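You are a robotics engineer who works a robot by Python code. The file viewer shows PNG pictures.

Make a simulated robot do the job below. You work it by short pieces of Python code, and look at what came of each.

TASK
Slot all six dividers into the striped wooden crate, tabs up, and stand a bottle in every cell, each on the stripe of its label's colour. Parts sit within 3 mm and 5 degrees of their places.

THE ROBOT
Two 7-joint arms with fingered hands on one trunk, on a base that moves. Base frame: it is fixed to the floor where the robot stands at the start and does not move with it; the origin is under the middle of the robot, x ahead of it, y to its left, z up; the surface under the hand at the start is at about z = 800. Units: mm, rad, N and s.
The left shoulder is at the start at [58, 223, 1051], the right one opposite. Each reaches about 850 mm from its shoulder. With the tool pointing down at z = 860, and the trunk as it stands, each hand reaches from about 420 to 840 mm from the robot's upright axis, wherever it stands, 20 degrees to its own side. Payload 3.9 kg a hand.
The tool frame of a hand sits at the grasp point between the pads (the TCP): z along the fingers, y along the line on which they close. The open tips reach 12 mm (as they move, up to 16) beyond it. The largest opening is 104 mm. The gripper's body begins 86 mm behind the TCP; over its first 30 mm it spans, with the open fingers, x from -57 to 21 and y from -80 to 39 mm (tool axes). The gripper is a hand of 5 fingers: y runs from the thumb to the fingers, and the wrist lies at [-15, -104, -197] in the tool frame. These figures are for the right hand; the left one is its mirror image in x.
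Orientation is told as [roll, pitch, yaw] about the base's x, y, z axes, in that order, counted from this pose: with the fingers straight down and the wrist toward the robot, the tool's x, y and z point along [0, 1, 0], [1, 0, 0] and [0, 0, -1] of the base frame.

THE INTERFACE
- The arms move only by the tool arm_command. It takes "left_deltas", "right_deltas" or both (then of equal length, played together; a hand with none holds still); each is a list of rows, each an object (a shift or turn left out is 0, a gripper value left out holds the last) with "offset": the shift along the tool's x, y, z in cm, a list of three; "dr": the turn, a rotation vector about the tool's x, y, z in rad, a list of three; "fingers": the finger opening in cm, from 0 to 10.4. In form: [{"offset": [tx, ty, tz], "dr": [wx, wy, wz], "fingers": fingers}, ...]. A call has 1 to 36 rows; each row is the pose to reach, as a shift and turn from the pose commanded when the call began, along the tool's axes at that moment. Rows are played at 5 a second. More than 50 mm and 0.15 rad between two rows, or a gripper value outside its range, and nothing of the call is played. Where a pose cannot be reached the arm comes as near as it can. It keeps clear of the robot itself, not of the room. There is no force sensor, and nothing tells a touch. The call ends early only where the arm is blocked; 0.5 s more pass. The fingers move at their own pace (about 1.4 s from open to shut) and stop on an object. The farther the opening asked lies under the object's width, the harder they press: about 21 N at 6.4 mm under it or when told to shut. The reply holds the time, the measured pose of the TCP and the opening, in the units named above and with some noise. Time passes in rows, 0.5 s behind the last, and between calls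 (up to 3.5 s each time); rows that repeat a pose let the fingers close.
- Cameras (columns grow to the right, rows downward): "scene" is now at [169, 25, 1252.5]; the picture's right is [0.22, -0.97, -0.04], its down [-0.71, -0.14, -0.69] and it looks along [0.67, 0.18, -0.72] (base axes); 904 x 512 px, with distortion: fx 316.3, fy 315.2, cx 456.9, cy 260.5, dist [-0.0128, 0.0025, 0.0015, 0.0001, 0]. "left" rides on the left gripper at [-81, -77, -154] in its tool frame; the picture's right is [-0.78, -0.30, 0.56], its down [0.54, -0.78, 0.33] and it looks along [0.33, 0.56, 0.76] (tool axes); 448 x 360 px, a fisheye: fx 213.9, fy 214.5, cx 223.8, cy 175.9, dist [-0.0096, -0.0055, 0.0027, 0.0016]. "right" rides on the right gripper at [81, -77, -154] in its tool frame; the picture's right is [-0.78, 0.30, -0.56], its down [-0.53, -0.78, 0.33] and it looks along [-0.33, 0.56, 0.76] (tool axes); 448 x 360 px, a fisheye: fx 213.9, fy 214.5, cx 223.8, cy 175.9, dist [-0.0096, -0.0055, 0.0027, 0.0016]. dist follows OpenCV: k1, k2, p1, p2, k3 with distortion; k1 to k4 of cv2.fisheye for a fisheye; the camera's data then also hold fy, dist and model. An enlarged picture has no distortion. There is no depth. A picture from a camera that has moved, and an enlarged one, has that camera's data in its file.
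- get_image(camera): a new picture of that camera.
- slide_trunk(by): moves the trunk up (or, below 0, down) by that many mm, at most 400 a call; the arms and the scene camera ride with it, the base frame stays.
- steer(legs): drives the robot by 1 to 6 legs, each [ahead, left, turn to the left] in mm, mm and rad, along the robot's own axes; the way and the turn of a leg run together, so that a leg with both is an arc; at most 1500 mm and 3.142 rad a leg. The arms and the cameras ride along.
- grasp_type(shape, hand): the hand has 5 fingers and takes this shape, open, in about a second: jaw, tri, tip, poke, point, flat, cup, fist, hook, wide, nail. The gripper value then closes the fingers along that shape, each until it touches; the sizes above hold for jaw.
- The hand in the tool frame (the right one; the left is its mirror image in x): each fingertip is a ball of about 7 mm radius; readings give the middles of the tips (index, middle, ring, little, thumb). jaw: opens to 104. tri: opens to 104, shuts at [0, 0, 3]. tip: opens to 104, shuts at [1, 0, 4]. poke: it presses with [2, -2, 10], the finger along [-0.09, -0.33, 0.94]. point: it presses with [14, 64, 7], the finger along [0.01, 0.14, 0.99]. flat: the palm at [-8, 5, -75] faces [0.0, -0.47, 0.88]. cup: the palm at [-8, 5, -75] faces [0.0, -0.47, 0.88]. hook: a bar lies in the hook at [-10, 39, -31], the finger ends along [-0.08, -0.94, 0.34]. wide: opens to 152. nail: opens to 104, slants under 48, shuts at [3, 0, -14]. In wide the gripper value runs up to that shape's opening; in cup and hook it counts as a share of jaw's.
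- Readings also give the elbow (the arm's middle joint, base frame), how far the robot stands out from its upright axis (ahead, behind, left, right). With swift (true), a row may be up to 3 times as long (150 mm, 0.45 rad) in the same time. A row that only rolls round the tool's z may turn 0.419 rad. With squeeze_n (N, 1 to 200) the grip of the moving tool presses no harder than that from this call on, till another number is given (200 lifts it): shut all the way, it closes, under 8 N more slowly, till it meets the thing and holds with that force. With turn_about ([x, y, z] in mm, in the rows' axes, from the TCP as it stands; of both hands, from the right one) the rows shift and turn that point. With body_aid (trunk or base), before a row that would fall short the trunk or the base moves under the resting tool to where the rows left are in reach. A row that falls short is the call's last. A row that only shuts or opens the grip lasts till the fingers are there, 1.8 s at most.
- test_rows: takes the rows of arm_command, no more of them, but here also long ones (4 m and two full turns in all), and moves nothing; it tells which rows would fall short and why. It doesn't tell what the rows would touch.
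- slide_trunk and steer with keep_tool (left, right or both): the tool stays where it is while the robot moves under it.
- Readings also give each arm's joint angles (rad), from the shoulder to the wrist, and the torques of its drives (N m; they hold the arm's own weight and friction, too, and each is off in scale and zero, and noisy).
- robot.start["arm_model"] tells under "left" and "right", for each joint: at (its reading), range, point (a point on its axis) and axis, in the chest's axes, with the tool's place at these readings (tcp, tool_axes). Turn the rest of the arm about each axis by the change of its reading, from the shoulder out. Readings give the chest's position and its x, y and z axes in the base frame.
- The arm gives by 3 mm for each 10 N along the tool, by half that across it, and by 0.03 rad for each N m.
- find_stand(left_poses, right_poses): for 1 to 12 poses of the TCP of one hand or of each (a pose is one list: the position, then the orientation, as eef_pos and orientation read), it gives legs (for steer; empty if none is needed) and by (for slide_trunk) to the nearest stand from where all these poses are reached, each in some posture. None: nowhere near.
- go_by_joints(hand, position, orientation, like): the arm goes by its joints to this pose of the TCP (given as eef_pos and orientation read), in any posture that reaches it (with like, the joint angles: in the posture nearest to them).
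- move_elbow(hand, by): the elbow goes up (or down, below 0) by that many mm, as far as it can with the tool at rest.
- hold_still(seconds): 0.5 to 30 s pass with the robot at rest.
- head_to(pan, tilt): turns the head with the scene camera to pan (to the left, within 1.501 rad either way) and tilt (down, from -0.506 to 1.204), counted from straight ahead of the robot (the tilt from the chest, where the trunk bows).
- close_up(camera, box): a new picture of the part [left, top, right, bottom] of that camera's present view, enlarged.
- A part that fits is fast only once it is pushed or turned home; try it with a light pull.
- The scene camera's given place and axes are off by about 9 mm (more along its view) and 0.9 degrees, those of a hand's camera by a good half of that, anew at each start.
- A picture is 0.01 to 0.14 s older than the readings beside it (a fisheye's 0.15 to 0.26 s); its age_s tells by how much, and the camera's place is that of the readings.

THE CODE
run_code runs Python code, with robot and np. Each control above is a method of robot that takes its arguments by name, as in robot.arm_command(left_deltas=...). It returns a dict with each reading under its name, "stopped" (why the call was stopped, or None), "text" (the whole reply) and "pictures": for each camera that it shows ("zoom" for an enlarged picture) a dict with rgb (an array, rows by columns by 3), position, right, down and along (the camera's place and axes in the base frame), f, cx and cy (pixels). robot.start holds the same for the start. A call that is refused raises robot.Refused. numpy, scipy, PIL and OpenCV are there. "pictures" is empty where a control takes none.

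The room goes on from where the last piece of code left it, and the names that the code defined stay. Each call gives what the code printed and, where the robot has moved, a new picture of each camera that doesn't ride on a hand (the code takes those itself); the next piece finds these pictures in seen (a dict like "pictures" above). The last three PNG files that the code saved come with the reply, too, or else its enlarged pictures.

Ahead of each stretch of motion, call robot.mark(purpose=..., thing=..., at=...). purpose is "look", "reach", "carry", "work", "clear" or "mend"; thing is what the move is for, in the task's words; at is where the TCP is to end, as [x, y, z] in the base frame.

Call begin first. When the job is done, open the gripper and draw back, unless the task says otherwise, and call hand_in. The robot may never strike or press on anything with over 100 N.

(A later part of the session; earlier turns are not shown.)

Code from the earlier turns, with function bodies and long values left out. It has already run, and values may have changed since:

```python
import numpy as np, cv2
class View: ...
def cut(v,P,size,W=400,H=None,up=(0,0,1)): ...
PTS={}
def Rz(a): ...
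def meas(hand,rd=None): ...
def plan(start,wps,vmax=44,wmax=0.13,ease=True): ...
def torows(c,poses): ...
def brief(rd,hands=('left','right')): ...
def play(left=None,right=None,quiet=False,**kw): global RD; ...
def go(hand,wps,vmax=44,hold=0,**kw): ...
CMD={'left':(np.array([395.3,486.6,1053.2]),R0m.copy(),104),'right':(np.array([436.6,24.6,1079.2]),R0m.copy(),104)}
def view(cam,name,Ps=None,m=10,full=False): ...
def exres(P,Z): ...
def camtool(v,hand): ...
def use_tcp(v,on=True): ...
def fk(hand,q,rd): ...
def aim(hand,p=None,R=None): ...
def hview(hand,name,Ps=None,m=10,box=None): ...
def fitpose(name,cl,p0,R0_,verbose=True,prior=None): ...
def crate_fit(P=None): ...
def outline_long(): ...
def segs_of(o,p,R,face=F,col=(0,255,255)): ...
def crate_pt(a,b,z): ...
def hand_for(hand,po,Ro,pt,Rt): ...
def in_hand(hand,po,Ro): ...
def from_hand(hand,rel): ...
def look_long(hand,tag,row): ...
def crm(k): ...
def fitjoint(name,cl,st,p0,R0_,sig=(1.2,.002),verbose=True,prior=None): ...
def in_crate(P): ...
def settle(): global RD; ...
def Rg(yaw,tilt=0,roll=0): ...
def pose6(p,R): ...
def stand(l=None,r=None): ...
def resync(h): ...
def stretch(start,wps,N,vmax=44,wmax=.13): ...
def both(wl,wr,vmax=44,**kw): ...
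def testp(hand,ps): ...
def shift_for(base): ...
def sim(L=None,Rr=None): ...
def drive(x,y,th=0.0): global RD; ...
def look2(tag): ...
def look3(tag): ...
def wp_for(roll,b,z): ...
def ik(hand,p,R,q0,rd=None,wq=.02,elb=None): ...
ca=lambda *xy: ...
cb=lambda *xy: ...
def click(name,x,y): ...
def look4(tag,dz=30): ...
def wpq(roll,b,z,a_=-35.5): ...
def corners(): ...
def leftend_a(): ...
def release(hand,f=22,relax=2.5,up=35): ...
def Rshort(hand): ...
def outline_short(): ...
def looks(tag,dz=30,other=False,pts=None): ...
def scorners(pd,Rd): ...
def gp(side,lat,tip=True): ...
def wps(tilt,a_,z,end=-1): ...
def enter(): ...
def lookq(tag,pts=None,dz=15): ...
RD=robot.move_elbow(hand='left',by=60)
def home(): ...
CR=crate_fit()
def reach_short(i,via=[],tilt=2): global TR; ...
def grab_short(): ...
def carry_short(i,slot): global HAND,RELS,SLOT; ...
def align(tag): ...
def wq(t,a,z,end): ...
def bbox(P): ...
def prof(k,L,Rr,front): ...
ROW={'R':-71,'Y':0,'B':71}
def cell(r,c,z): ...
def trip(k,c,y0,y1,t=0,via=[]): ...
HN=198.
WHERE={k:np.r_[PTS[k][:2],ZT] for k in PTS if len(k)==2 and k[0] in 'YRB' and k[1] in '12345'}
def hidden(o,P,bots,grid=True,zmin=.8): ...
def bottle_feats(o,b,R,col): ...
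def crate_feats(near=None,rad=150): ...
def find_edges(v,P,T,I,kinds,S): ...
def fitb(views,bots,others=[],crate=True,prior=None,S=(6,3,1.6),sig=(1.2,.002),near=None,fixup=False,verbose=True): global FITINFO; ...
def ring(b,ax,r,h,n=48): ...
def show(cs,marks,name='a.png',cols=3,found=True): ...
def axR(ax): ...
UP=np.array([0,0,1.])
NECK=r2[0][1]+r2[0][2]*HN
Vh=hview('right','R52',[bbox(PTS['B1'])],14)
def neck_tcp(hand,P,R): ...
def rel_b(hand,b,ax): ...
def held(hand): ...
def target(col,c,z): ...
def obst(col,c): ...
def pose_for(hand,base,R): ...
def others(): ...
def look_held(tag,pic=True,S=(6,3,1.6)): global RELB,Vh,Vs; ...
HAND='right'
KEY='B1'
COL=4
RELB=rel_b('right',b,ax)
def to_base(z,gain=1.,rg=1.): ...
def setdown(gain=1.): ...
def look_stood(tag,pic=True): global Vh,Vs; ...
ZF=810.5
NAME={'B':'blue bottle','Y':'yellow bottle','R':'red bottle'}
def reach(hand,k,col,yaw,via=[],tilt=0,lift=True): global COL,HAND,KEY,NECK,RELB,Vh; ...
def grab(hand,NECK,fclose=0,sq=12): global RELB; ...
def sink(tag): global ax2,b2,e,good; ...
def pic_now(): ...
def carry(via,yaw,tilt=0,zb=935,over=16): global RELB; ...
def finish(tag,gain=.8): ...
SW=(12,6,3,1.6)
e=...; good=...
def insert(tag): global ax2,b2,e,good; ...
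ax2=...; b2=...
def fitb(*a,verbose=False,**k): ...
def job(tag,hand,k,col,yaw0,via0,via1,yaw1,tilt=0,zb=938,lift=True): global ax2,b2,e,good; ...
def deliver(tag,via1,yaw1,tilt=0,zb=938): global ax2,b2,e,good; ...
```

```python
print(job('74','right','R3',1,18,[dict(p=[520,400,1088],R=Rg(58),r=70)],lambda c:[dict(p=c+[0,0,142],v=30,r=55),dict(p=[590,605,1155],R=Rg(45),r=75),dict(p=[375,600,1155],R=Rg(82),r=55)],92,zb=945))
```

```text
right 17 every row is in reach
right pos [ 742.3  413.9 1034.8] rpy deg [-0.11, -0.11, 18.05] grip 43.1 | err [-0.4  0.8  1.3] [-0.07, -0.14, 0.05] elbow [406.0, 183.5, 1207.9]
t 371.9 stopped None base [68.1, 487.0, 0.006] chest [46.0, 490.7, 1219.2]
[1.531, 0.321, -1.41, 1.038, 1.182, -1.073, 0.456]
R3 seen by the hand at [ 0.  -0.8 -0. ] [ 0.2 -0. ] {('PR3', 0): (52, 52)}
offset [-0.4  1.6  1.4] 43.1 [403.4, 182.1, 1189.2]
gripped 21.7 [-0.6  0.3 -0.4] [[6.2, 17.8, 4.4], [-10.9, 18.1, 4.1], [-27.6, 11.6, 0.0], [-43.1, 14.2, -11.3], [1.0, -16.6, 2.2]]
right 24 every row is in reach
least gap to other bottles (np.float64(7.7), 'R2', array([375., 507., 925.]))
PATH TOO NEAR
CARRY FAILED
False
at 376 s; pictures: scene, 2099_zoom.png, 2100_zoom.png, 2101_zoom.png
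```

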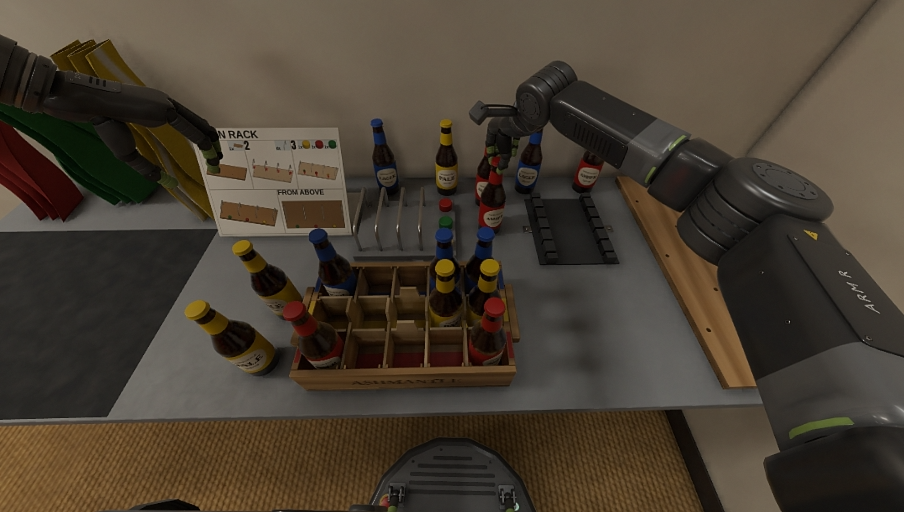

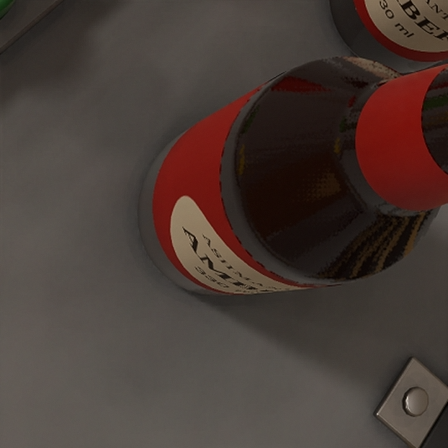

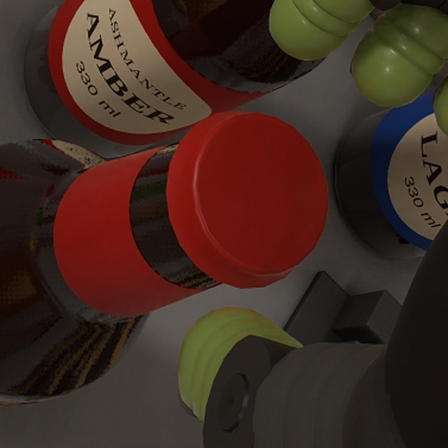

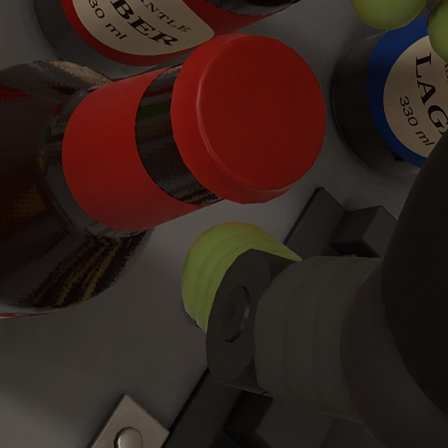

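```python
LEAN={'right':np.array([3.0,-2.7]),'left':np.array([-2.6,-2.3])}
EOFF={'right':np.array([1.8,-1.3,0]),'left':np.array([1.,0,0])}
def carry(via,yaw,tilt=0,zb=935,over=16):
    global RELB
    c=CMD[HAND][0];e=EOFF[HAND];dR=CMD[HAND][1]@meas(HAND)[1].T
    nk=RELB[0]+RELB[1]*HN;l=np.radians(LEAN[HAND]);ax=RELB[1]-np.r_[l,0];ax/=np.linalg.norm(ax);old=RELB;RELB=(nk-ax*HN,ax)
    ph,Rh=pose_for(HAND,target(KEY[0],COL,obst(KEY[0],COL)+over),Rg(yaw,tilt));ph=ph+e;Rh=dR@Rh
    zc=zb+203
    wp=[dict(p=c+[0,0,14],v=12)]+via+[dict(p=np.r_[ph[:2],max(zc,ph[2]+16)],R=Rh,r=16),dict(p=ph,v=11)]
    ps=plan(CMD[HAND],wp,38,wmax=.09);testp(HAND,ps)
    clr=(1e9,None);G=[]
    for p,R,f_ in ps[2:]:
        b=p-e+R@RELB[0];gm=1e9
        for k in WHERE:
            if k==KEY or b[2]>WHERE[k][2]+215: continue
            g=np.hypot(*(b-WHERE[k])[:2])-30.8-np.interp(max(b[2]-WHERE[k][2],0),[0,113,152,213],[30.8,30.8,17,16]);gm=min(g,gm)
            if g<clr[0]: clr=(round(g,1),k,b.round())
        G.append(int(gm))
    print('gaps to other bottles',G)
    if min(G)<8 or min(G[:-4])<13: print('PATH TOO NEAR',clr);RELB=old;return False
    robot.mark(purpose='carry',thing=NAME[KEY[0]],at=target(KEY[0],COL,1013).round(1).tolist())
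    play(**{HAND:ps},quiet=True);settle();brief(RD,[HAND]);print(RD[HAND+'_fingertips'],RD[HAND+'_joint angles'])
    return not RD['stopped'] and RD[HAND+'_grip_width']>14
RELB=rel_b(HAND,NECK-[0,0,HN+1.2],UP)
print(deliver('74',lambda c:[dict(p=c+[0,0,142],v=30,r=55),dict(p=[590,605,1155],R=Rg(45),r=75),dict(p=[370,600,1155],R=Rg(82),r=55)],92,zb=945))
```

```text
right 24 every row is in reach
gaps to other bottles [55, 55, 57, 77, 107, 106, 82, 63, 50, 41, 36, 34, 37, 37, 36, 44, 49, 44, 26, 17, 12, 10]
right pos [ 370.5  507.2 1128.5] rpy deg [-2.86, -2.92, 92.13] grip 20.0 | err [-1.7  2.6  0.5] [-0.05, -0.01, 0.11] elbow [376.0, 112.9, 1200.0]
t 381.3 stopped None base [68.1, 487.0, 0.006] chest [46.5, 490.8, 1216.2]
[[6.2, 17.8, 4.4], [-10.3, 17.5, 4.0], [-27.6, 11.6, 0.0], [-43.5, 13.8, -11.7], [1.4, -15.4, 2.0]] [1.496, 0.546, -1.091, 2.155, 1.693, -1.276, 0.007]
74 base off a,b [-4.2 -1.3] z 926.0 lean [0.63, 0.5] moved in hand [-3.4 -2.7 -0.5] neck in hand [-0.6  2.5  4.7]
{('S74', 0): (51, 55), ('S74', -1): (98, 100), ('H74', 0): (41, 42), ('H74', -1): (38, 38)}
74c0 base off a,b [ 1.6 -1.2] z 882.9 lean [0.08, 0.62] moved in hand [ 2.4 -0.5 -1.5] neck in hand [-1.   2.3  6.2]
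74a base off a,b [-0.2 -0.4] z 868.9 lean [0.32, 0.58] moved in hand [-1.4  0.9  0.1] neck in hand [-0.5  3.1  6.1]
right pos [ 374.6  509.3 1018.9] rpy deg [-2.86, -2.92, 92.13] grip 18.6 | err [-1.   2.4 -0.4] [-0.05, -0.01, 0.11] elbow [360.1, 99.4, 1136.6]
t 387.6 stopped None base [68.1, 487.0, 0.006] chest [47.1, 490.1, 1218.5]
[[6.9, 18.6, 4.6], [-12.2, 15.9, 3.9], [-27.6, 11.6, 0.0], [-43.5, 13.8, -11.7], [1.0, -17.6, 2.6]]
74b base off a,b [-0.9 -0.3] z 814.6 lean [0.79, 0.62] moved in hand [-1.8 -1.4 -0.4] neck in hand [-0.3  1.9  6.4]
open 40.8 [[7.5, 28.3, 3.8], [-10.3, 29.0, 4.6], [-27.1, 28.1, 0.3], [-43.0, 31.4, -11.9], [0.0, -29.5, 3.4]]
74f R3 stands off its nominal place by a,b [-1.1  0.2] z 811.2 lean [0.19, 0.04]
True
at 392 s; pictures: scene, a.png
```

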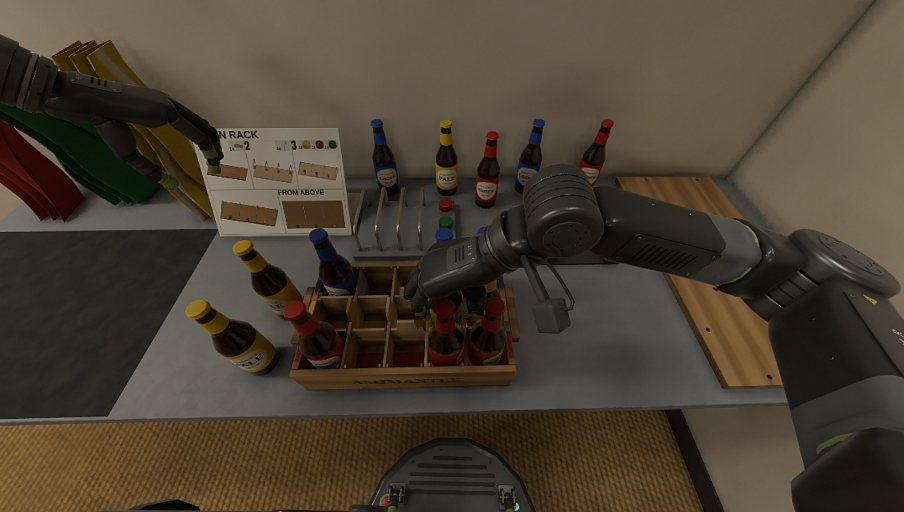

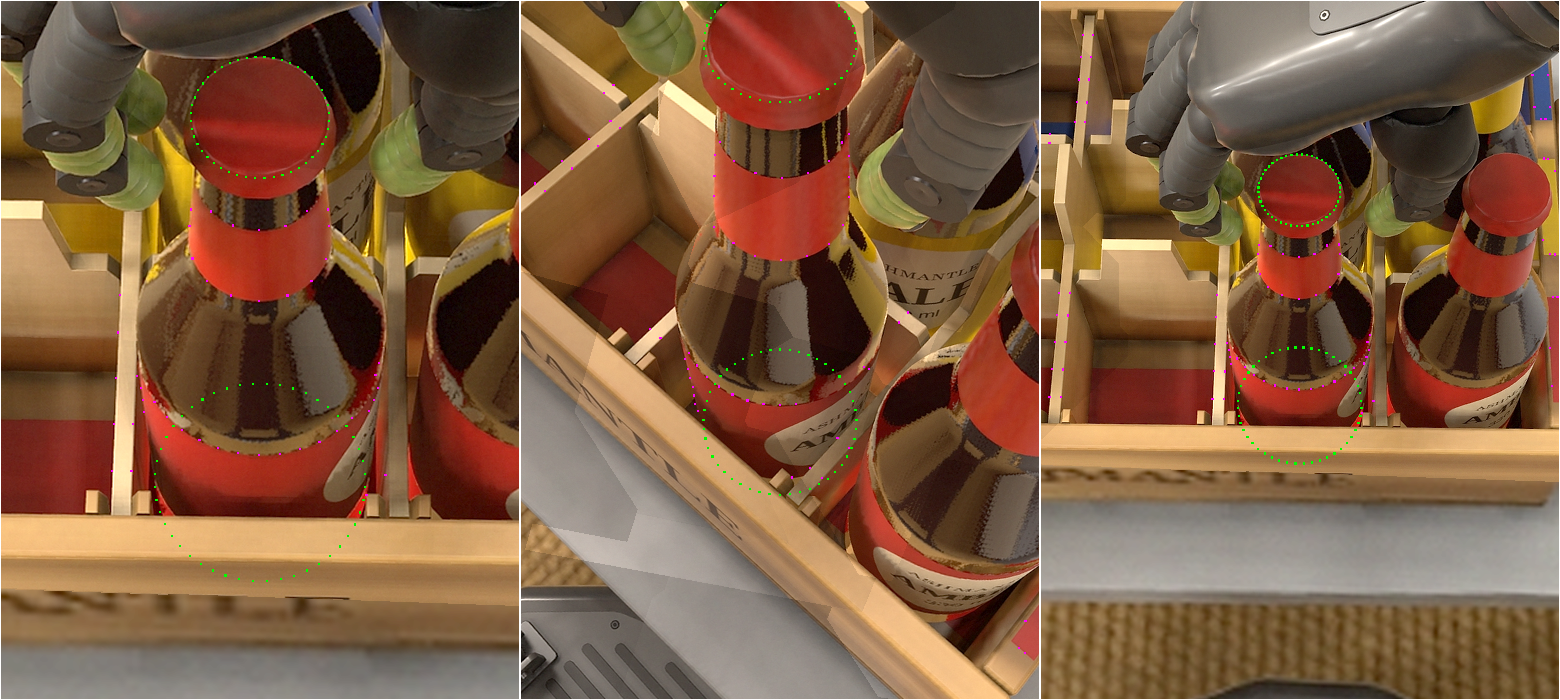

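```python
def simq(L=None,Rr=None):
    kw={};n=max(len(L or []),len(Rr or []))
    for h,ps in(('left',L),('right',Rr)):
        if ps: kw[h+'_deltas']=torows(CMD[h],[(np.array(p,float),R,CMD[h][2]) for p,R in list(ps)+[ps[-1]]*(n-len(ps))])
    try: t=robot.test_rows(**kw)['text']
    except robot.Refused as e_: t='REFUSED '+str(e_)
    return ' '.join(l for l in t.split('\n') if 'fingertips' not in l)[:170]
upR=[(CMD['right'][0]+[0,0,70],Rg(80))]
for base in [(150,445,0.006),(165,445,0.006),(175,445,0.006)]:
    S=shift_for(base); m=lambda L:[S(p,R) for p,R in L]
    for k,hand,yaw,zs in [('R5','right',-7,(1060,1003,1070)),('B5','right',7,(1060,1003,1070)),('B4','left',3,(1060,1003,1125)),('Y3','left',-10,(1060,1003,1125))]:
        for t in (0,3,6,9,12):
            L=m([(np.r_[PTS[k][:2],z],Rg(yaw,t)) for z in zs])
            r=simq(None,upR+L) if hand=='right' else simq(L,None)
            if 'every row' in r:
                q,e_,pts=ik(hand,*L[1],RD[hand+'_joint angles']);print(base,k,'tilt',t,'q4',q[3].round(2),round(e_,1));break
        else: print(base,k,r)
```

```text
(150, 445, 0.006) R5 tilt 9 q4 0.2 0.0
(150, 445, 0.006) B5 tilt 6 q4 0.33 0.0
(150, 445, 0.006) B4 tilt 0 q4 0.42 0.0
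(150, 445, 0.006) Y3 tilt 6 q4 0.47 0.0
(165, 445, 0.006) R5 tilt 6 q4 0.4 0.0
(165, 445, 0.006) B5 tilt 0 q4 0.13 0.6
(165, 445, 0.006) B4 tilt 0 q4 0.65 0.0
(165, 445, 0.006) Y3 tilt 0 q4 0.37 0.0
(175, 445, 0.006) R5 tilt 3 q4 0.41 0.0
(175, 445, 0.006) B5 tilt 0 q4 0.46 0.0
(175, 445, 0.006) B4 tilt 0 q4 0.76 0.0
(175, 445, 0.006) Y3 tilt 0 q4 0.56 0.0
at 392 s; pictures: scene
```

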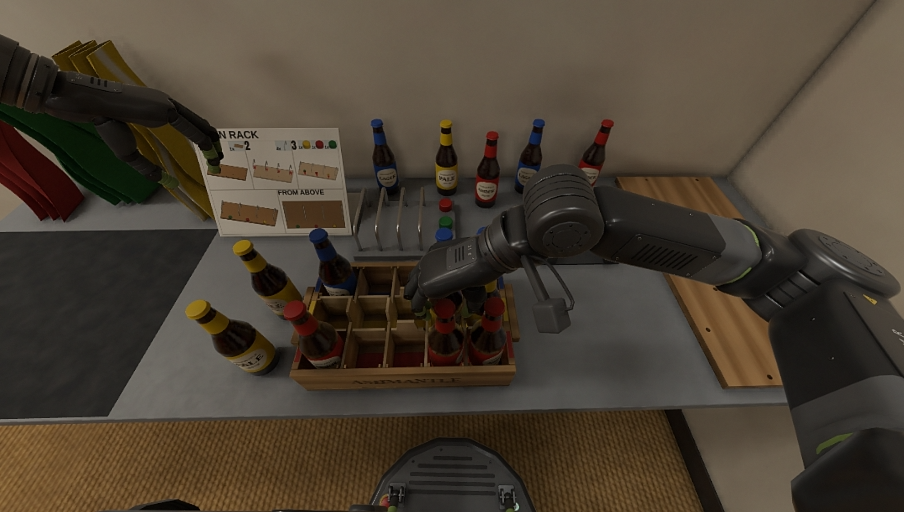

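```python
c=CMD['right'][0]
robot.mark(purpose='reach',thing='red bottle',at=[850,419,1003])
go('right',[dict(p=c+[0,0,70],v=20,r=36),dict(p=[600,470,1090],R=Rg(40,2),f=44)])
drive(168,445,0.006);settle();brief(RD)
Vs=view('scene','S75',[[crate_pt(a,b_,z) for a in(-125,125) for b_ in(-194,194) for z in(878,1025)]]+[bbox(WHERE[k]) for k in('R4','R5','B5','Y3','B4')],4)
ks=['R4','R5','B5','Y3','B4']
r=fitb([Vs],[(k[0],WHERE[k],UP) for k in ks],[WHERE[k] for k in WHERE if k not in ks],fixup=True,sig=(3,.004),S=(8,4,2),verbose=True)
for k,x in zip(ks,r): print(k,(x[1]-WHERE[k]).round(1))
show([cut(Vs,crate_pt(0,0,900),480,1200,900)],[ring(WHERE[k],UP,14,212.6) for k in WHERE],cols=1)
```

```text
right pos [ 600.4  471.3 1091. ] rpy deg [-0.11, -1.83, 40.16] grip 42.6 | err [0.4 1.3 1. ] [-0.19, 0.05, 0.16] elbow [386.8, 128.7, 1198.6]
t 394.4 stopped None base [68.1, 487.0, 0.006] chest [46.5, 490.7, 1223.5]
left pos [ 611.7  829.2 1142. ] rpy deg [-0.29, -5.04, -54.95] grip 38.6 | err [ 0.3 -0.6 -0.1] [0.0, 0.0, 0.0] elbow [271.4, 985.5, 1229.0]
right pos [ 700.9  428.4 1090.9] rpy deg [-0.23, -1.89, 40.11] grip 42.6 | err [ 1.8 -0.9 -1.1] [0.09, 0.07, 0.0] elbow [483.1, 88.7, 1199.7]
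t 396.8 stopped None base [174.4, 445.2, 0.009] chest [147.0, 446.9, 1223.2]
 inliers {('S75', 0): (63, 64), ('S75', 1): (63, 63), ('S75', 2): (60, 63), ('S75', 3): (60, 63), ('S75', 4): (61, 64), ('S75', -1): (108, 110)} 
 sd [0.54, 0.2, 0.29] [0.03, 0.03] views [('S75', [-1.5, 1.7, -1.0], [0.21, 0.12, -0.06])]
R4 [ 2.7 -0.2 -0.1]
R5 [ 3.6 -2.   0.1]
B5 [ 3.1 -1.  -0. ]
Y3 [ 3.6  0.3 -0.7]
B4 [ 2.7  1.2 -0.3]
at 397 s; pictures: scene, a.png
```

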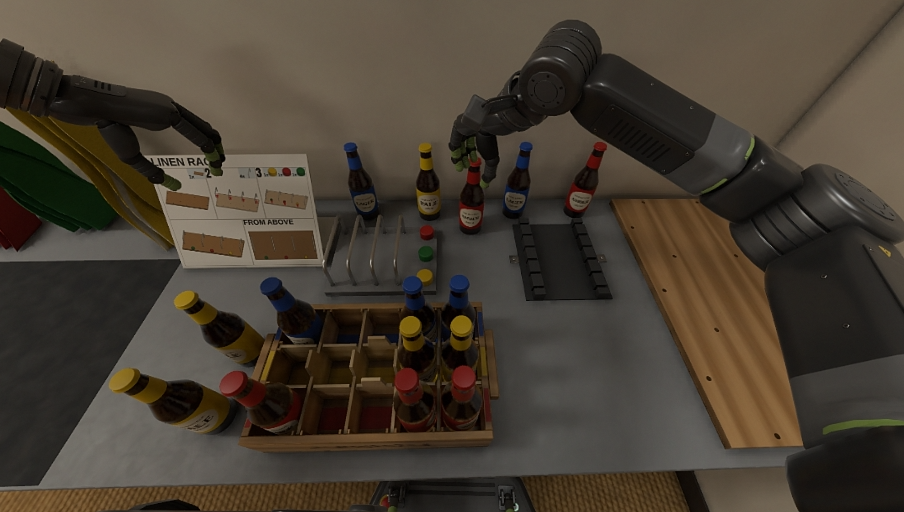

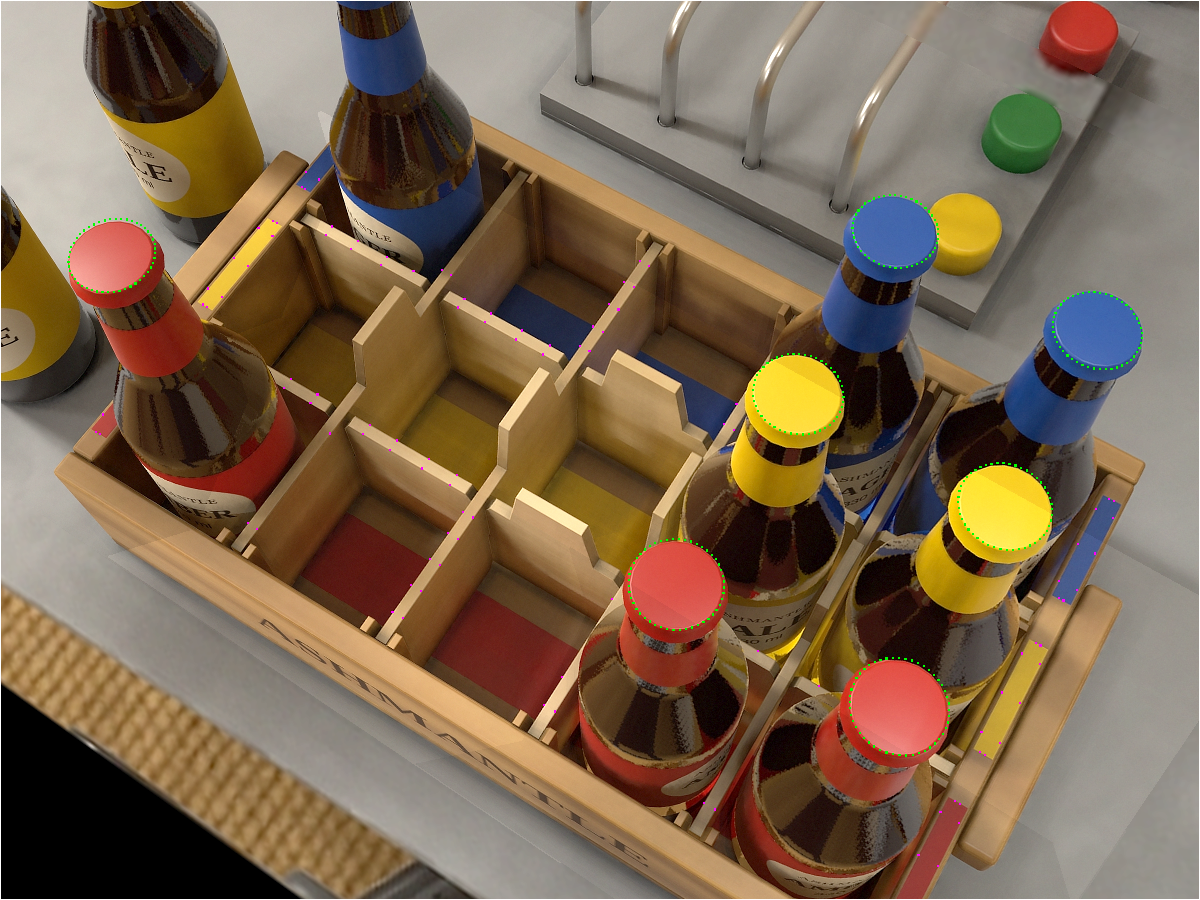

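```python
print(job('76','right','R4',3,18,[],lambda c:[dict(p=c+[-12,4,142],v=30,r=60),dict(p=[610,615,1152],R=Rg(48,2),r=80),dict(p=[440,628,1152],R=Rg(80,2),r=40)],92,tilt=2,zb=945,lift=False))
```

```text
right 7 every row is in reach
right pos [ 847.9  420.9 1033.1] rpy deg [0.06, -1.95, 17.88] grip 42.6 | err [ 1.2  0.5 -0.3] [0.04, 0.07, -0.12] elbow [509.0, 181.1, 1188.5]
t 399.2 stopped None base [174.3, 445.2, 0.009] chest [146.5, 448.2, 1222.5]
[1.468, 0.195, -1.295, 0.963, 1.033, -1.093, 0.483]
R4 seen by the hand at [ 0.9 -0.2 -0.2] [ 0.2 -0. ] {('PR4', 0): (55, 56)}
offset [ 0.3 -0.5 -1.2] 42.6 [509.6, 184.1, 1174.1]
gripped 19.3 [-0.9  0.8  0.5] [[6.0, 17.0, 4.5], [-11.5, 16.5, 3.8], [-27.6, 11.5, -0.2], [-43.9, 14.5, -11.4], [-0.2, -17.3, 2.5]]
right 24 every row is in reach
gaps to other bottles [61, 62, 62, 72, 85, 104, 129, 123, 100, 82, 66, 57, 52, 50, 53, 59, 60, 50, 29, 16, 12, 10]
right pos [ 365.7  645.3 1129.7] rpy deg [-2.86, -4.58, 92.07] grip 17.3 | err [ 1.5 -0.9  1. ] [-0.01, 0.14, -0.21] elbow [508.0, 254.9, 1279.4]
t 409.7 stopped None base [174.3, 445.2, 0.009] chest [145.0, 449.8, 1223.4]
[[6.0, 17.0, 4.5], [-11.5, 16.5, 3.8], [-27.6, 11.4, -0.1], [-43.1, 13.4, -11.4], [-0.2, -17.3, 2.5]] [1.735, -0.028, -1.354, 2.035, 1.396, -1.073, 0.557]
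76 base off a,b [-0.1 -0.2] z 924.4 lean [0.27, -0.44] moved in hand [-3.2  2.2 -2.5] neck in hand [-0.7  3.9  7.7]
{('S76', 0): (51, 51), ('S76', -1): (85, 86), ('H76', 0): (49, 51), ('H76', -1): (37, 40)}
76c0 base off a,b [-3.4 -0.3] z 883.1 lean [1.05, -0.33] moved in hand [-1.3 -1.5 -0.1] neck in hand [-2.1  2.7  7.7]
76c1 base off a,b [-1.8 -0.5] z 884.8 lean [1.51, -0.46] moved in hand [-2.7 -0.1  1.6] neck in hand [-1.1  2.3  6. ]
76c2 base off a,b [3.4 0. ] z 883.6 lean [0.56, -0.51] moved in hand [ 3.   0.6 -0. ] neck in hand [-0.8  2.8  6. ]
INSERT STOPPED {('S76c2', 0): (43, 43), ('S76c2', -1): (75, 75), ('H76c2', 0): (53, 54), ('H76c2', -1): (40, 40)} [0.2 0.2 0.7]
False
at 415 s; pictures: scene, a.png
```

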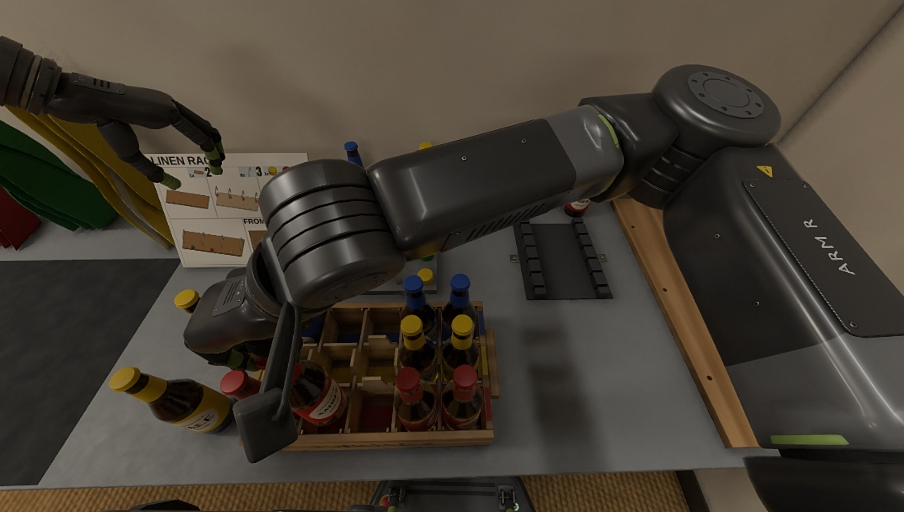

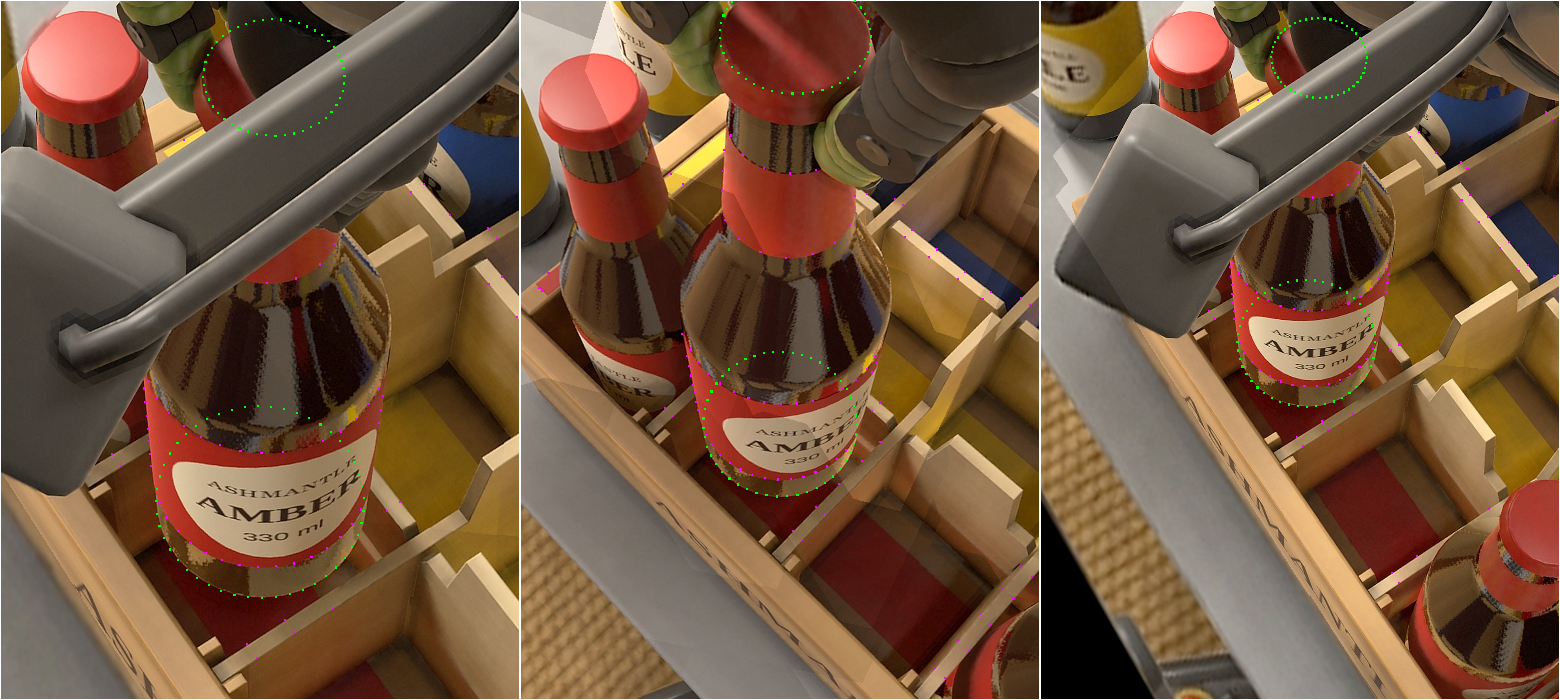

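```python
HIST=[np.radians([1.05,-.33]),np.radians([1.51,-.46]),np.radians([.56,-.51])]
def smooth():
    """steer by the mean lean of the last looks: the bottle sways a little in the pinch"""
    global RELB,e
    b,ax=held(HAND);nk=b+ax*HN;m=np.mean(HIST[-3:],0);ax=np.r_[m,1];ax/=np.linalg.norm(ax);b=nk-ax*HN;RELB=rel_b(HAND,b,ax)
    e=Rz(-CR[2])@(b-target(KEY[0],COL,880));print('   mean base off',e[:2].round(1))
def lk(tag,S=(6,3,1.6)):
    global e,b2,ax2,good
    e,b2,ax2,good=look_held(tag,pic=False,S=S);HIST.append(ax2[:2]/ax2[2]);smooth()
def outward():
    b_=(COL-2)*71.;return np.array([np.sign(ROW[KEY[0]]),np.sign(b_) if abs(b_)>100 else 0])
def fits(idx,tol=1.7):
    o=outward();return all(abs(e[i]-1.3*o[i])<tol+1.7*abs(o[i]) for i in idx)
def tb(z,gain,rg=0,out=1.):
    w=to_base(z,gain,rg);w['p']=w['p']+Rz(CR[2])@np.r_[outward()*1.3*out*gain,0];return w
def down(tag,gain=.6):
    go(HAND,[dict(**tb(869,gain),v=5)],quiet=True);settle();lk(tag+'a')
    if not(good and b2[2]<873 and np.abs(e[:2]).max()<5.5): print('not in');return False
    go(HAND,[dict(**tb(816,.7,0,0),v=13)],quiet=True);settle();brief(RD,[HAND]);print(RD[HAND+'_fingertips'])
    lk(tag+'b');return good and b2[2]<821
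def insert(tag):
    global HIST
    zo=obst(KEY[0],COL);HIST=[ax2[:2]/ax2[2]]
    if not good or np.abs(e[:2]).max()>18: return False
    tabs=zo>890
    idx=[0,1] if not tabs else ([1] if KEY[0]=='Y' else [])+([0] if COL==2 else [])
    if not(tabs and fits(idx,1.3)):
        for n in range(3):
            big=np.degrees(np.hypot(*ax2[:2]))>1.4 and n==0
            play(**{HAND:plan(CMD[HAND],[dict(**tb(zo+4.5-.5*n,1 if np.abs(e[:2]).max()>4 else .8,.75 if big else 0),v=7)],wmax=.025)},quiet=True);settle()
            if big: HIST=[]
            lk(tag+'c%d'%n)
            if not good: return False
            if fits(idx): break
        else: return False
    if tabs:
        go(HAND,[dict(**tb(zo-7,.6),v=5),dict(**tb(884,.85),v=8)],quiet=True);settle();lk(tag+'d')
        if not good or b2[2]>888: print('not past the tabs');return False
        free=[i for i in(0,1) if i not in idx]
        if not fits(free):
            play(**{HAND:plan(CMD[HAND],[dict(**tb(883,.8),v=4)],wmax=.025)},quiet=True);settle();lk(tag+'e')
            if not good or not fits(free): return False
    return down(tag)
smooth()
play(right=plan(CMD['right'],[dict(**tb(883,1),v=3)]),quiet=True);settle();lk('77')
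ok=good and fits([0,1]) and down('77')
if ok: ok=finish('77f');b2=WHERE[KEY];ax2=UP
print(ok);pic_now()
```

```text
mean base off [ 1.7 -0.2]
77 base off a,b [2.1 0.4] z 882.3 lean [0.21, -0.37] moved in hand [ 3.  -0.  -1.3] neck in hand [-0.9  2.9  7.4]
   mean base off [0.2 0.8]
77a base off a,b [-1.   0.1] z 869.2 lean [0.95, -0.49] moved in hand [0.6 0.4 0.7] neck in hand [-2.2  3.3  6.7]
   mean base off [ 0.3 -0.1]
right pos [ 366.4  645.9 1020.8] rpy deg [-2.75, -4.58, 92.19] grip 17.4 | err [ 1.4 -1.   0.5] [-0.02, 0.26, -0.09] elbow [513.6, 253.0, 1217.6]
t 419.6 stopped None base [174.3, 445.2, 0.009] chest [145.5, 447.9, 1221.5]
[[5.5, 16.0, 4.6], [-11.5, 16.5, 3.8], [-27.6, 11.4, -0.1], [-43.1, 13.4, -11.4], [-0.7, -17.2, 2.3]]
77b base off a,b [-1.4 -1.1] z 815.5 lean [1.14, -0.21] moved in hand [-1.9 -0.8 -1. ] neck in hand [-1.8  3.   7.7]
   mean base off [-0.1 -0.7]
open 39.2 [[5.7, 28.7, 4.0], [-11.1, 28.3, 3.6], [-28.1, 28.4, 0.3], [-43.5, 29.5, -12.3], [-0.9, -28.1, 2.1]]
77f R4 stands off its nominal place by a,b [-2.1  1.2] z 810.7 lean [0.07, 0.05]
True
at 423 s; pictures: scene, a.png
```

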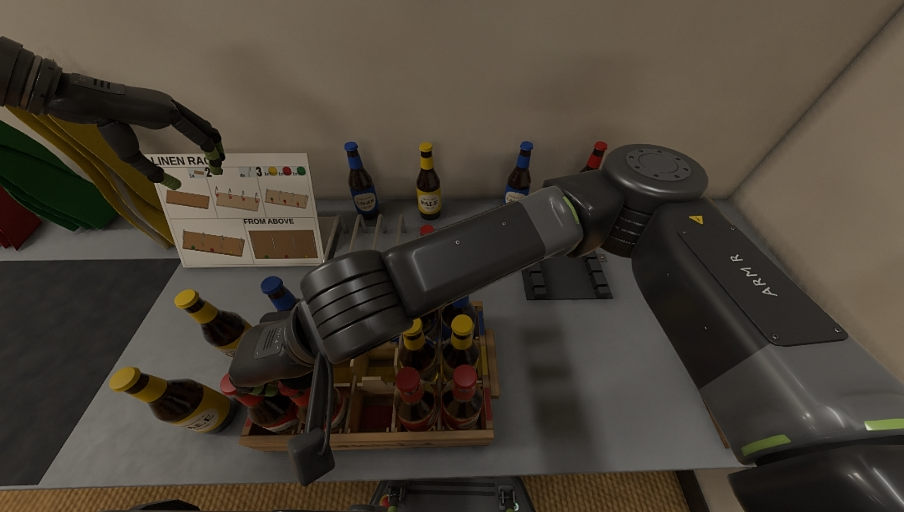

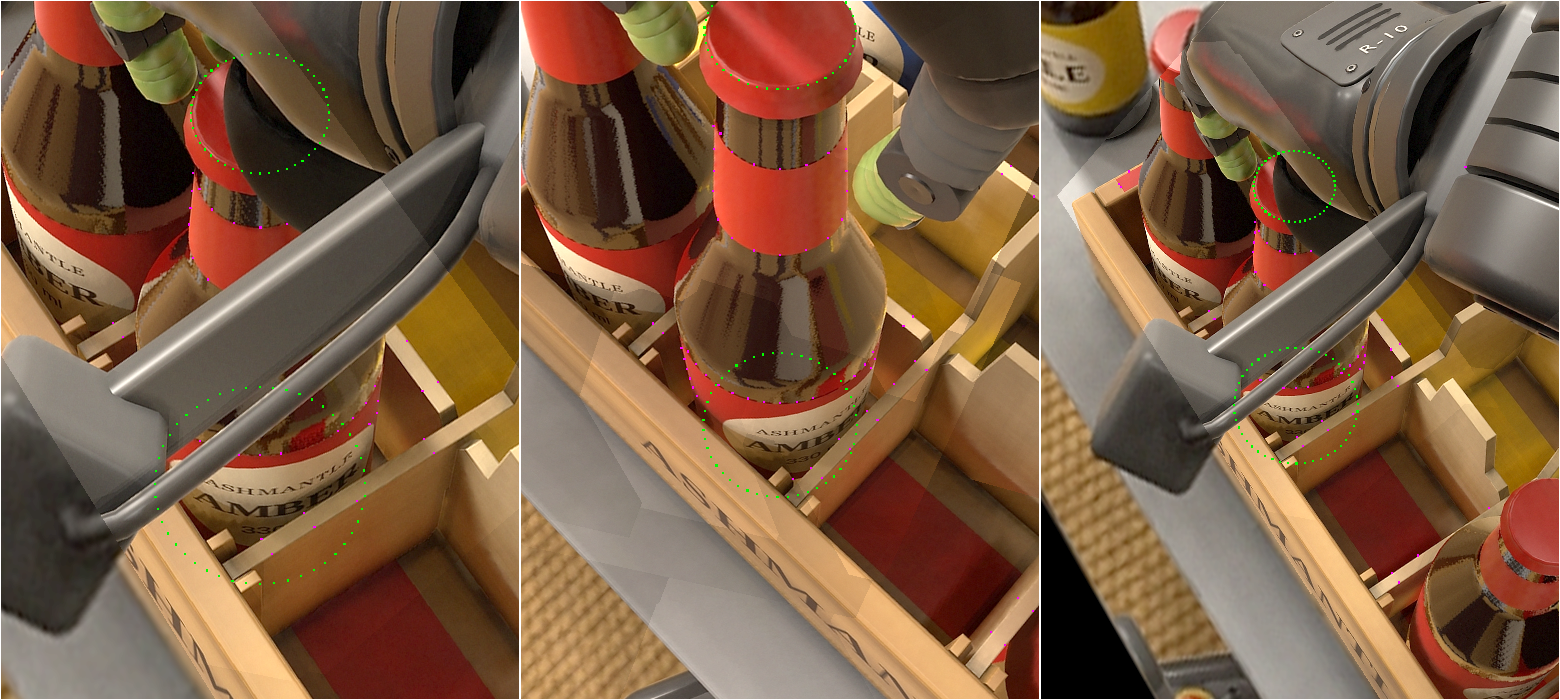

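```python
def remeasure(n=2):
    out=[]
    for i in range(n):
        b=np.r_[WHERE[KEY][:2],811.3];T_=b
        box=[b+[dx,dy,h] for dx in(-38,38) for dy in(-38,38) for h in(60,115)]+[b+[dx,dy,215] for dx in(-20,20) for dy in(-20,20)]
        V1=view('scene','Sx',[box,[crate_pt(a,b_,z) for a in(-112,112) for b_ in(-194,194) for z in(878,886)]],4)
        V2=hview(HAND,'Hx',[box,[T_+[dx,dy,70] for dx in(-100,100) for dy in(-100,100)]],6)
        for vs in([V1],[V2],[V1,V2]):
            r=fitb(vs,[(KEY[0],b,UP)],others(),near=T_,S=(3,2,1.6),sig=(2.5,.003),fixup=True)
            print([v.cam for v in vs],(in_crate(r[0][1])[:2]-[ROW[KEY[0]],(COL-2)*71]).round(2).tolist(),FITINFO['sd'][:2].round(2).tolist(),FITINFO['inl'])
    show([cut(V1,b+[0,0,125],130,520,700),cut(V2,b+[0,0,100],170,520,700)],[ring(r[0][1],UP,14,212.6)])
remeasure()
```

```text
['scene'] [-2.21, 1.14] [0.26, 0.21] {('Sx', 0): (21, 22), ('Sx', -1): (54, 55)}
['right'] [-1.83, 1.02] [0.22, 0.19] {('Hx', 0): (39, 42), ('Hx', -1): (33, 33)}
['scene', 'right'] [-2.03, 1.13] [0.17, 0.15] {('Sx', 0): (22, 23), ('Sx', -1): (54, 55), ('Hx', 0): (39, 43), ('Hx', -1): (32, 32)}
['scene'] [-2.23, 1.14] [0.26, 0.22] {('Sx', 0): (21, 22), ('Sx', -1): (54, 55)}
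['right'] [-1.8, 1.03] [0.23, 0.19] {('Hx', 0): (40, 43), ('Hx', -1): (33, 33)}
['scene', 'right'] [-2.03, 1.11] [0.17, 0.15] {('Sx', 0): (22, 23), ('Sx', -1): (54, 55), ('Hx', 0): (40, 43), ('Hx', -1): (33, 33)}
at 423 s; pictures: a.png
```

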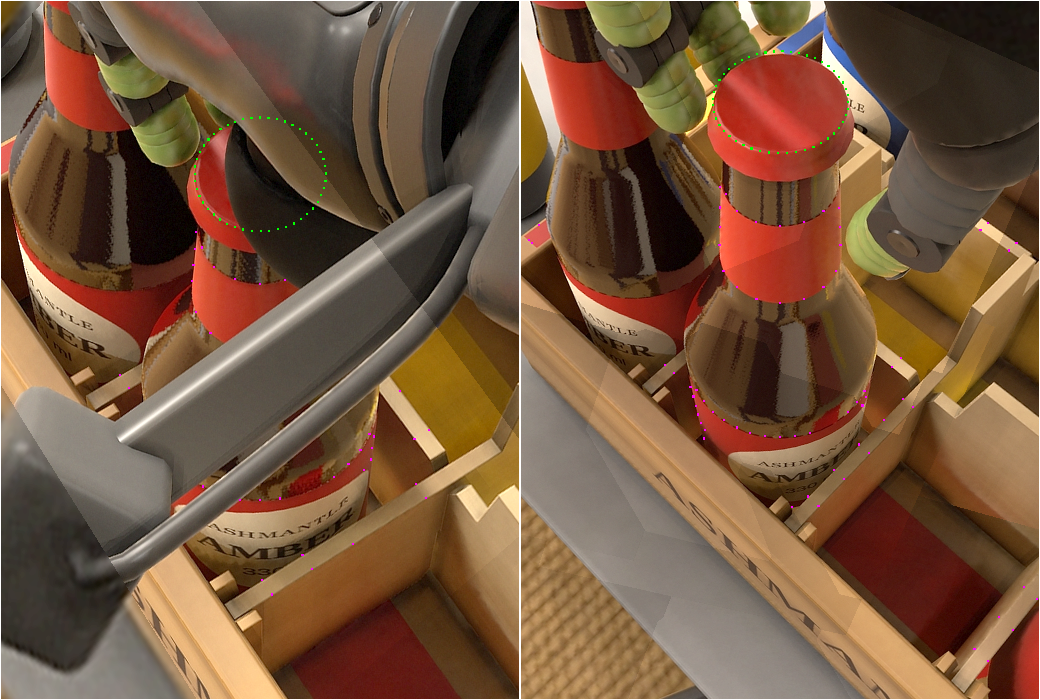

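```python
def setdown(gain=1.):
    b,ax=held(HAND);b=(b+b2)/2;ax=(ax+ax2)/2;T_=target(KEY[0],COL,ZF);c=CMD[HAND];sh=np.r_[(T_-b)[:2]*gain,0];dz=ZF-b[2];top=-np.r_[ax[:2],0]*HN
    rows=[(c[0]+sh*.7+[0,0,min(0,dz+3.5)*.5],c[1],c[2]),(c[0]+sh+[0,0,min(0,dz+2.5)],c[1],c[2]),(c[0]+sh+[0,0,dz-1.5],c[1],c[2]),(c[0]+sh+top*.25+[0,0,dz-3],c[1],c[2]),(c[0]+sh+top*.8+[0,0,dz-3.3],c[1],c[2])]
    play(**{HAND:rows},quiet=True)
    robot.mark(purpose='clear',thing=NAME[KEY[0]],at=(CMD[HAND][0]+[0,0,45]).round(1).tolist())
    c=CMD[HAND];play(**{HAND:[(c[0],c[1],41),(c[0],c[1],41)]},quiet=True)
    print('open',RD[HAND+'_grip_width'],RD[HAND+'_fingertips'])
    return RD[HAND+'_grip_width']>36
LEAN['right']=np.array([3.0,-1.0]);EOFF['right']=np.array([1.,-1.,0])
if reach('right','R5',2,-7,[dict(p=[600,480,1095],R=Rg(50,5),r=100)],7) and grab('right',NECK):
    if carry([dict(p=CMD['right'][0]+[-3,0,85],v=24,r=45),dict(p=[760,270,1150],R=Rg(15,7),r=90),dict(p=[610,590,1158],R=Rg(65,7),r=75),dict(p=[440,606,1160],R=Rg(100,7),r=40)],112,7,zb=952,over=28):
        e,b2,ax2,good=look_held('78',S=SW);print(FITINFO['inl'])
```

```text
right 24 every row is in reach
right pos [ 923.3  124.9 1031.1] rpy deg [0.23, -7.05, -7.16] grip 41.9 | err [ 0.7 -0.5 -2. ] [0.22, -0.08, -0.13] elbow [490.3, 101.2, 1211.5]
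t 429.1 stopped None base [174.3, 445.2, 0.009] chest [146.9, 446.9, 1225.7]
[1.52, 0.449, -1.412, 0.59, 1.189, -0.86, 0.358]
R5 seen by the hand at [ 0.2  0.1 -0.6] [ 0.1 -0.1] {('PR5', 0): (52, 53)}
offset [0.5 1.6 1.5] 41.9 [489.3, 103.0, 1194.1]
gripped 22.1 [ 0.7 -1.5  0.3] [[6.0, 20.3, 4.5], [-11.8, 18.3, 4.4], [-28.7, 13.4, 0.2], [-41.8, 14.7, -12.3], [0.8, -16.5, 1.6]]
right 31 every row is in reach
gaps to other bottles [102, 99, 85, 68, 60, 66, 80, 100, 121, 145, 150, 126, 105, 92, 79, 64, 53, 44, 38, 33, 30, 34, 42, 38, 28, 19, 19, 14, 13]
right pos [ 370.4  575.8 1140.7] rpy deg [-2.64, -8.14, 112.3] grip 19.7 | err [-0.1 -1.   0.5] [0.26, 0.11, -0.18] elbow [512.3, 176.9, 1237.7]
t 440.0 stopped None base [174.3, 445.2, 0.009] chest [146.0, 449.3, 1221.3]
[[6.2, 18.2, 3.5], [-11.0, 15.8, 4.2], [-27.8, 12.3, -0.6], [-42.3, 14.0, -11.5], [0.3, -16.2, 2.8]] [1.613, 0.206, -1.237, 2.105, 1.749, -1.056, -0.031]
78 base off a,b [-0.6 14.1] z 932.9 lean [1.21, -3.57] moved in hand [-1.6 16.  -5.3] neck in hand [-3.8  3.8 11.1]
{('S78', 0): (51, 53), ('S78', -1): (60, 61), ('H78', 0): (44, 46), ('H78', -1): (10, 12)}
at 440 s; pictures: scene, a.png
```

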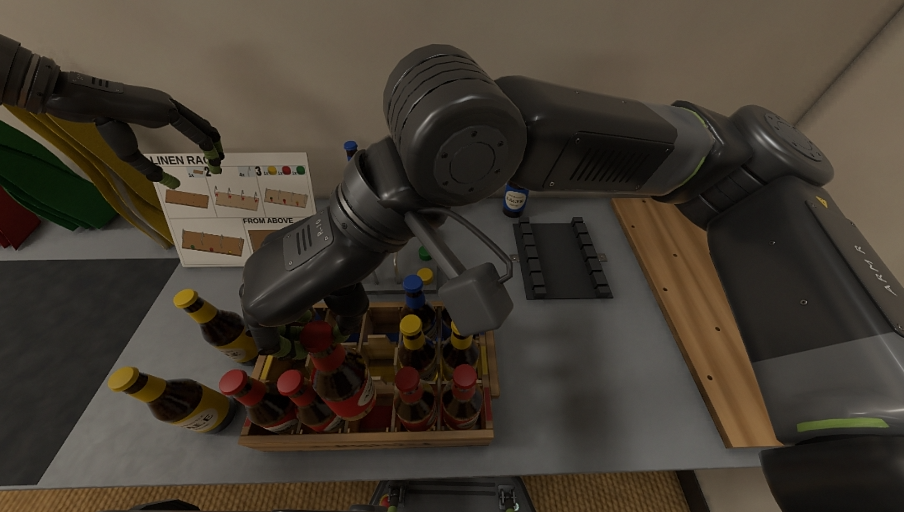

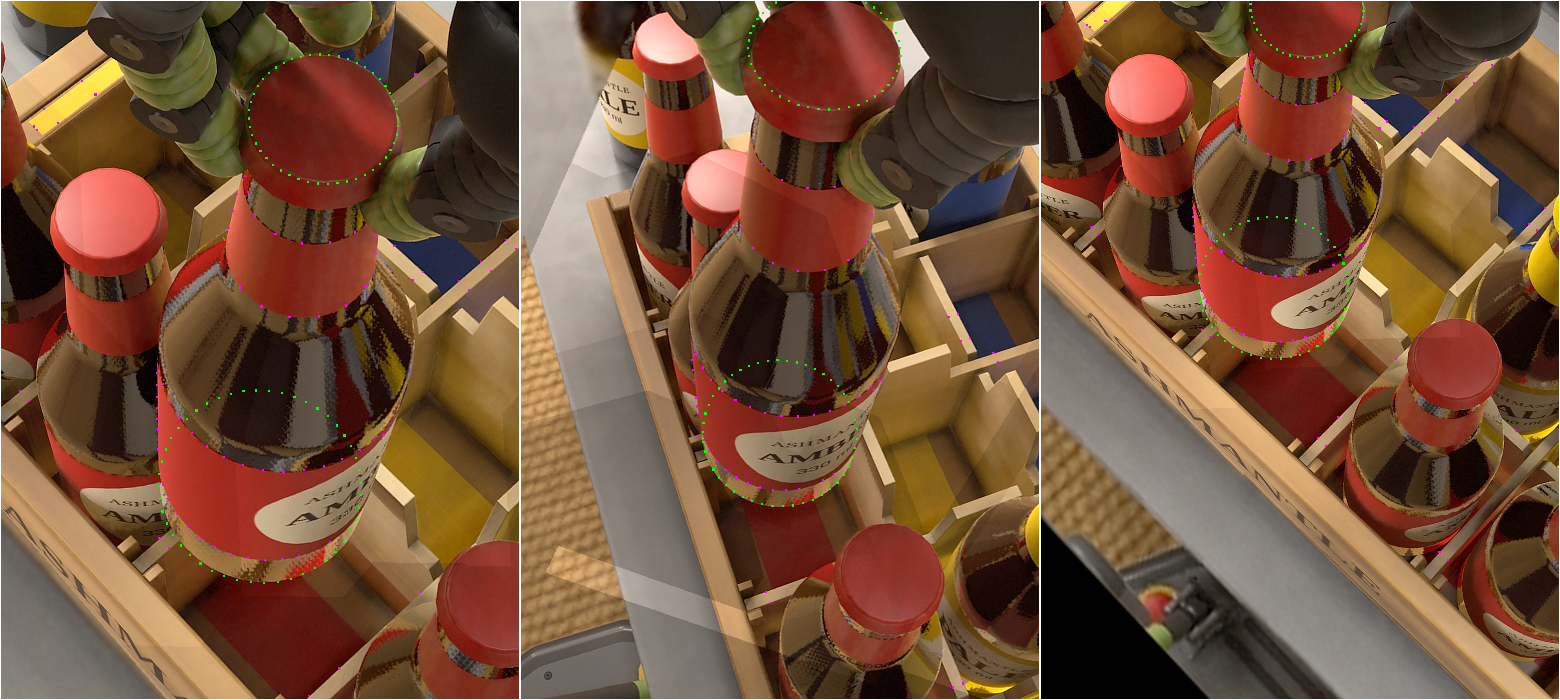

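```python
w=to_base(930,1,.9)
play(right=plan(CMD['right'],[dict(**w,v=5)],wmax=.025),quiet=True);settle();brief(RD,[HAND]);print(RD['right_fingertips'])
e,b2,ax2,good=look_held('79',S=SW);print(FITINFO['inl'],FITINFO['sd'][:3],[(v.extra[:3].round(1),np.degrees(v.extra[3:]).round(2).tolist()) for v in (Vs,Vh)])
```

```text
right pos [ 368.   574.6 1138.7] rpy deg [-2.52, -4.7, 112.3] grip 19.7 | err [0.2 0.2 0.7] [0.26, -0.01, -0.16] elbow [512.2, 184.6, 1246.2]
t 441.7 stopped None base [174.3, 445.2, 0.009] chest [146.0, 449.4, 1221.3]
[[6.2, 18.2, 3.5], [-11.0, 15.8, 4.2], [-27.8, 12.3, -0.6], [-42.3, 14.0, -11.5], [0.3, -16.2, 2.8]]
79 base off a,b [-1.8  0.8] z 934.3 lean [0.12, -0.88] moved in hand [-2.5 -0.5  4.1] neck in hand [-1.2  2.8  6.7]
{('S79', 0): (48, 52), ('S79', -1): (55, 55), ('H79', 0): (45, 47), ('H79', -1): (14, 15)} [0.2 0.3 1.1] [(array([-1.5,  0.1, -0.1]), [0.03, 0.11, -0.05]), (array([ 0.3, -1.1,  1.4]), [0.06, -0.01, 0.05])]
at 442 s; pictures: scene, a.png
```

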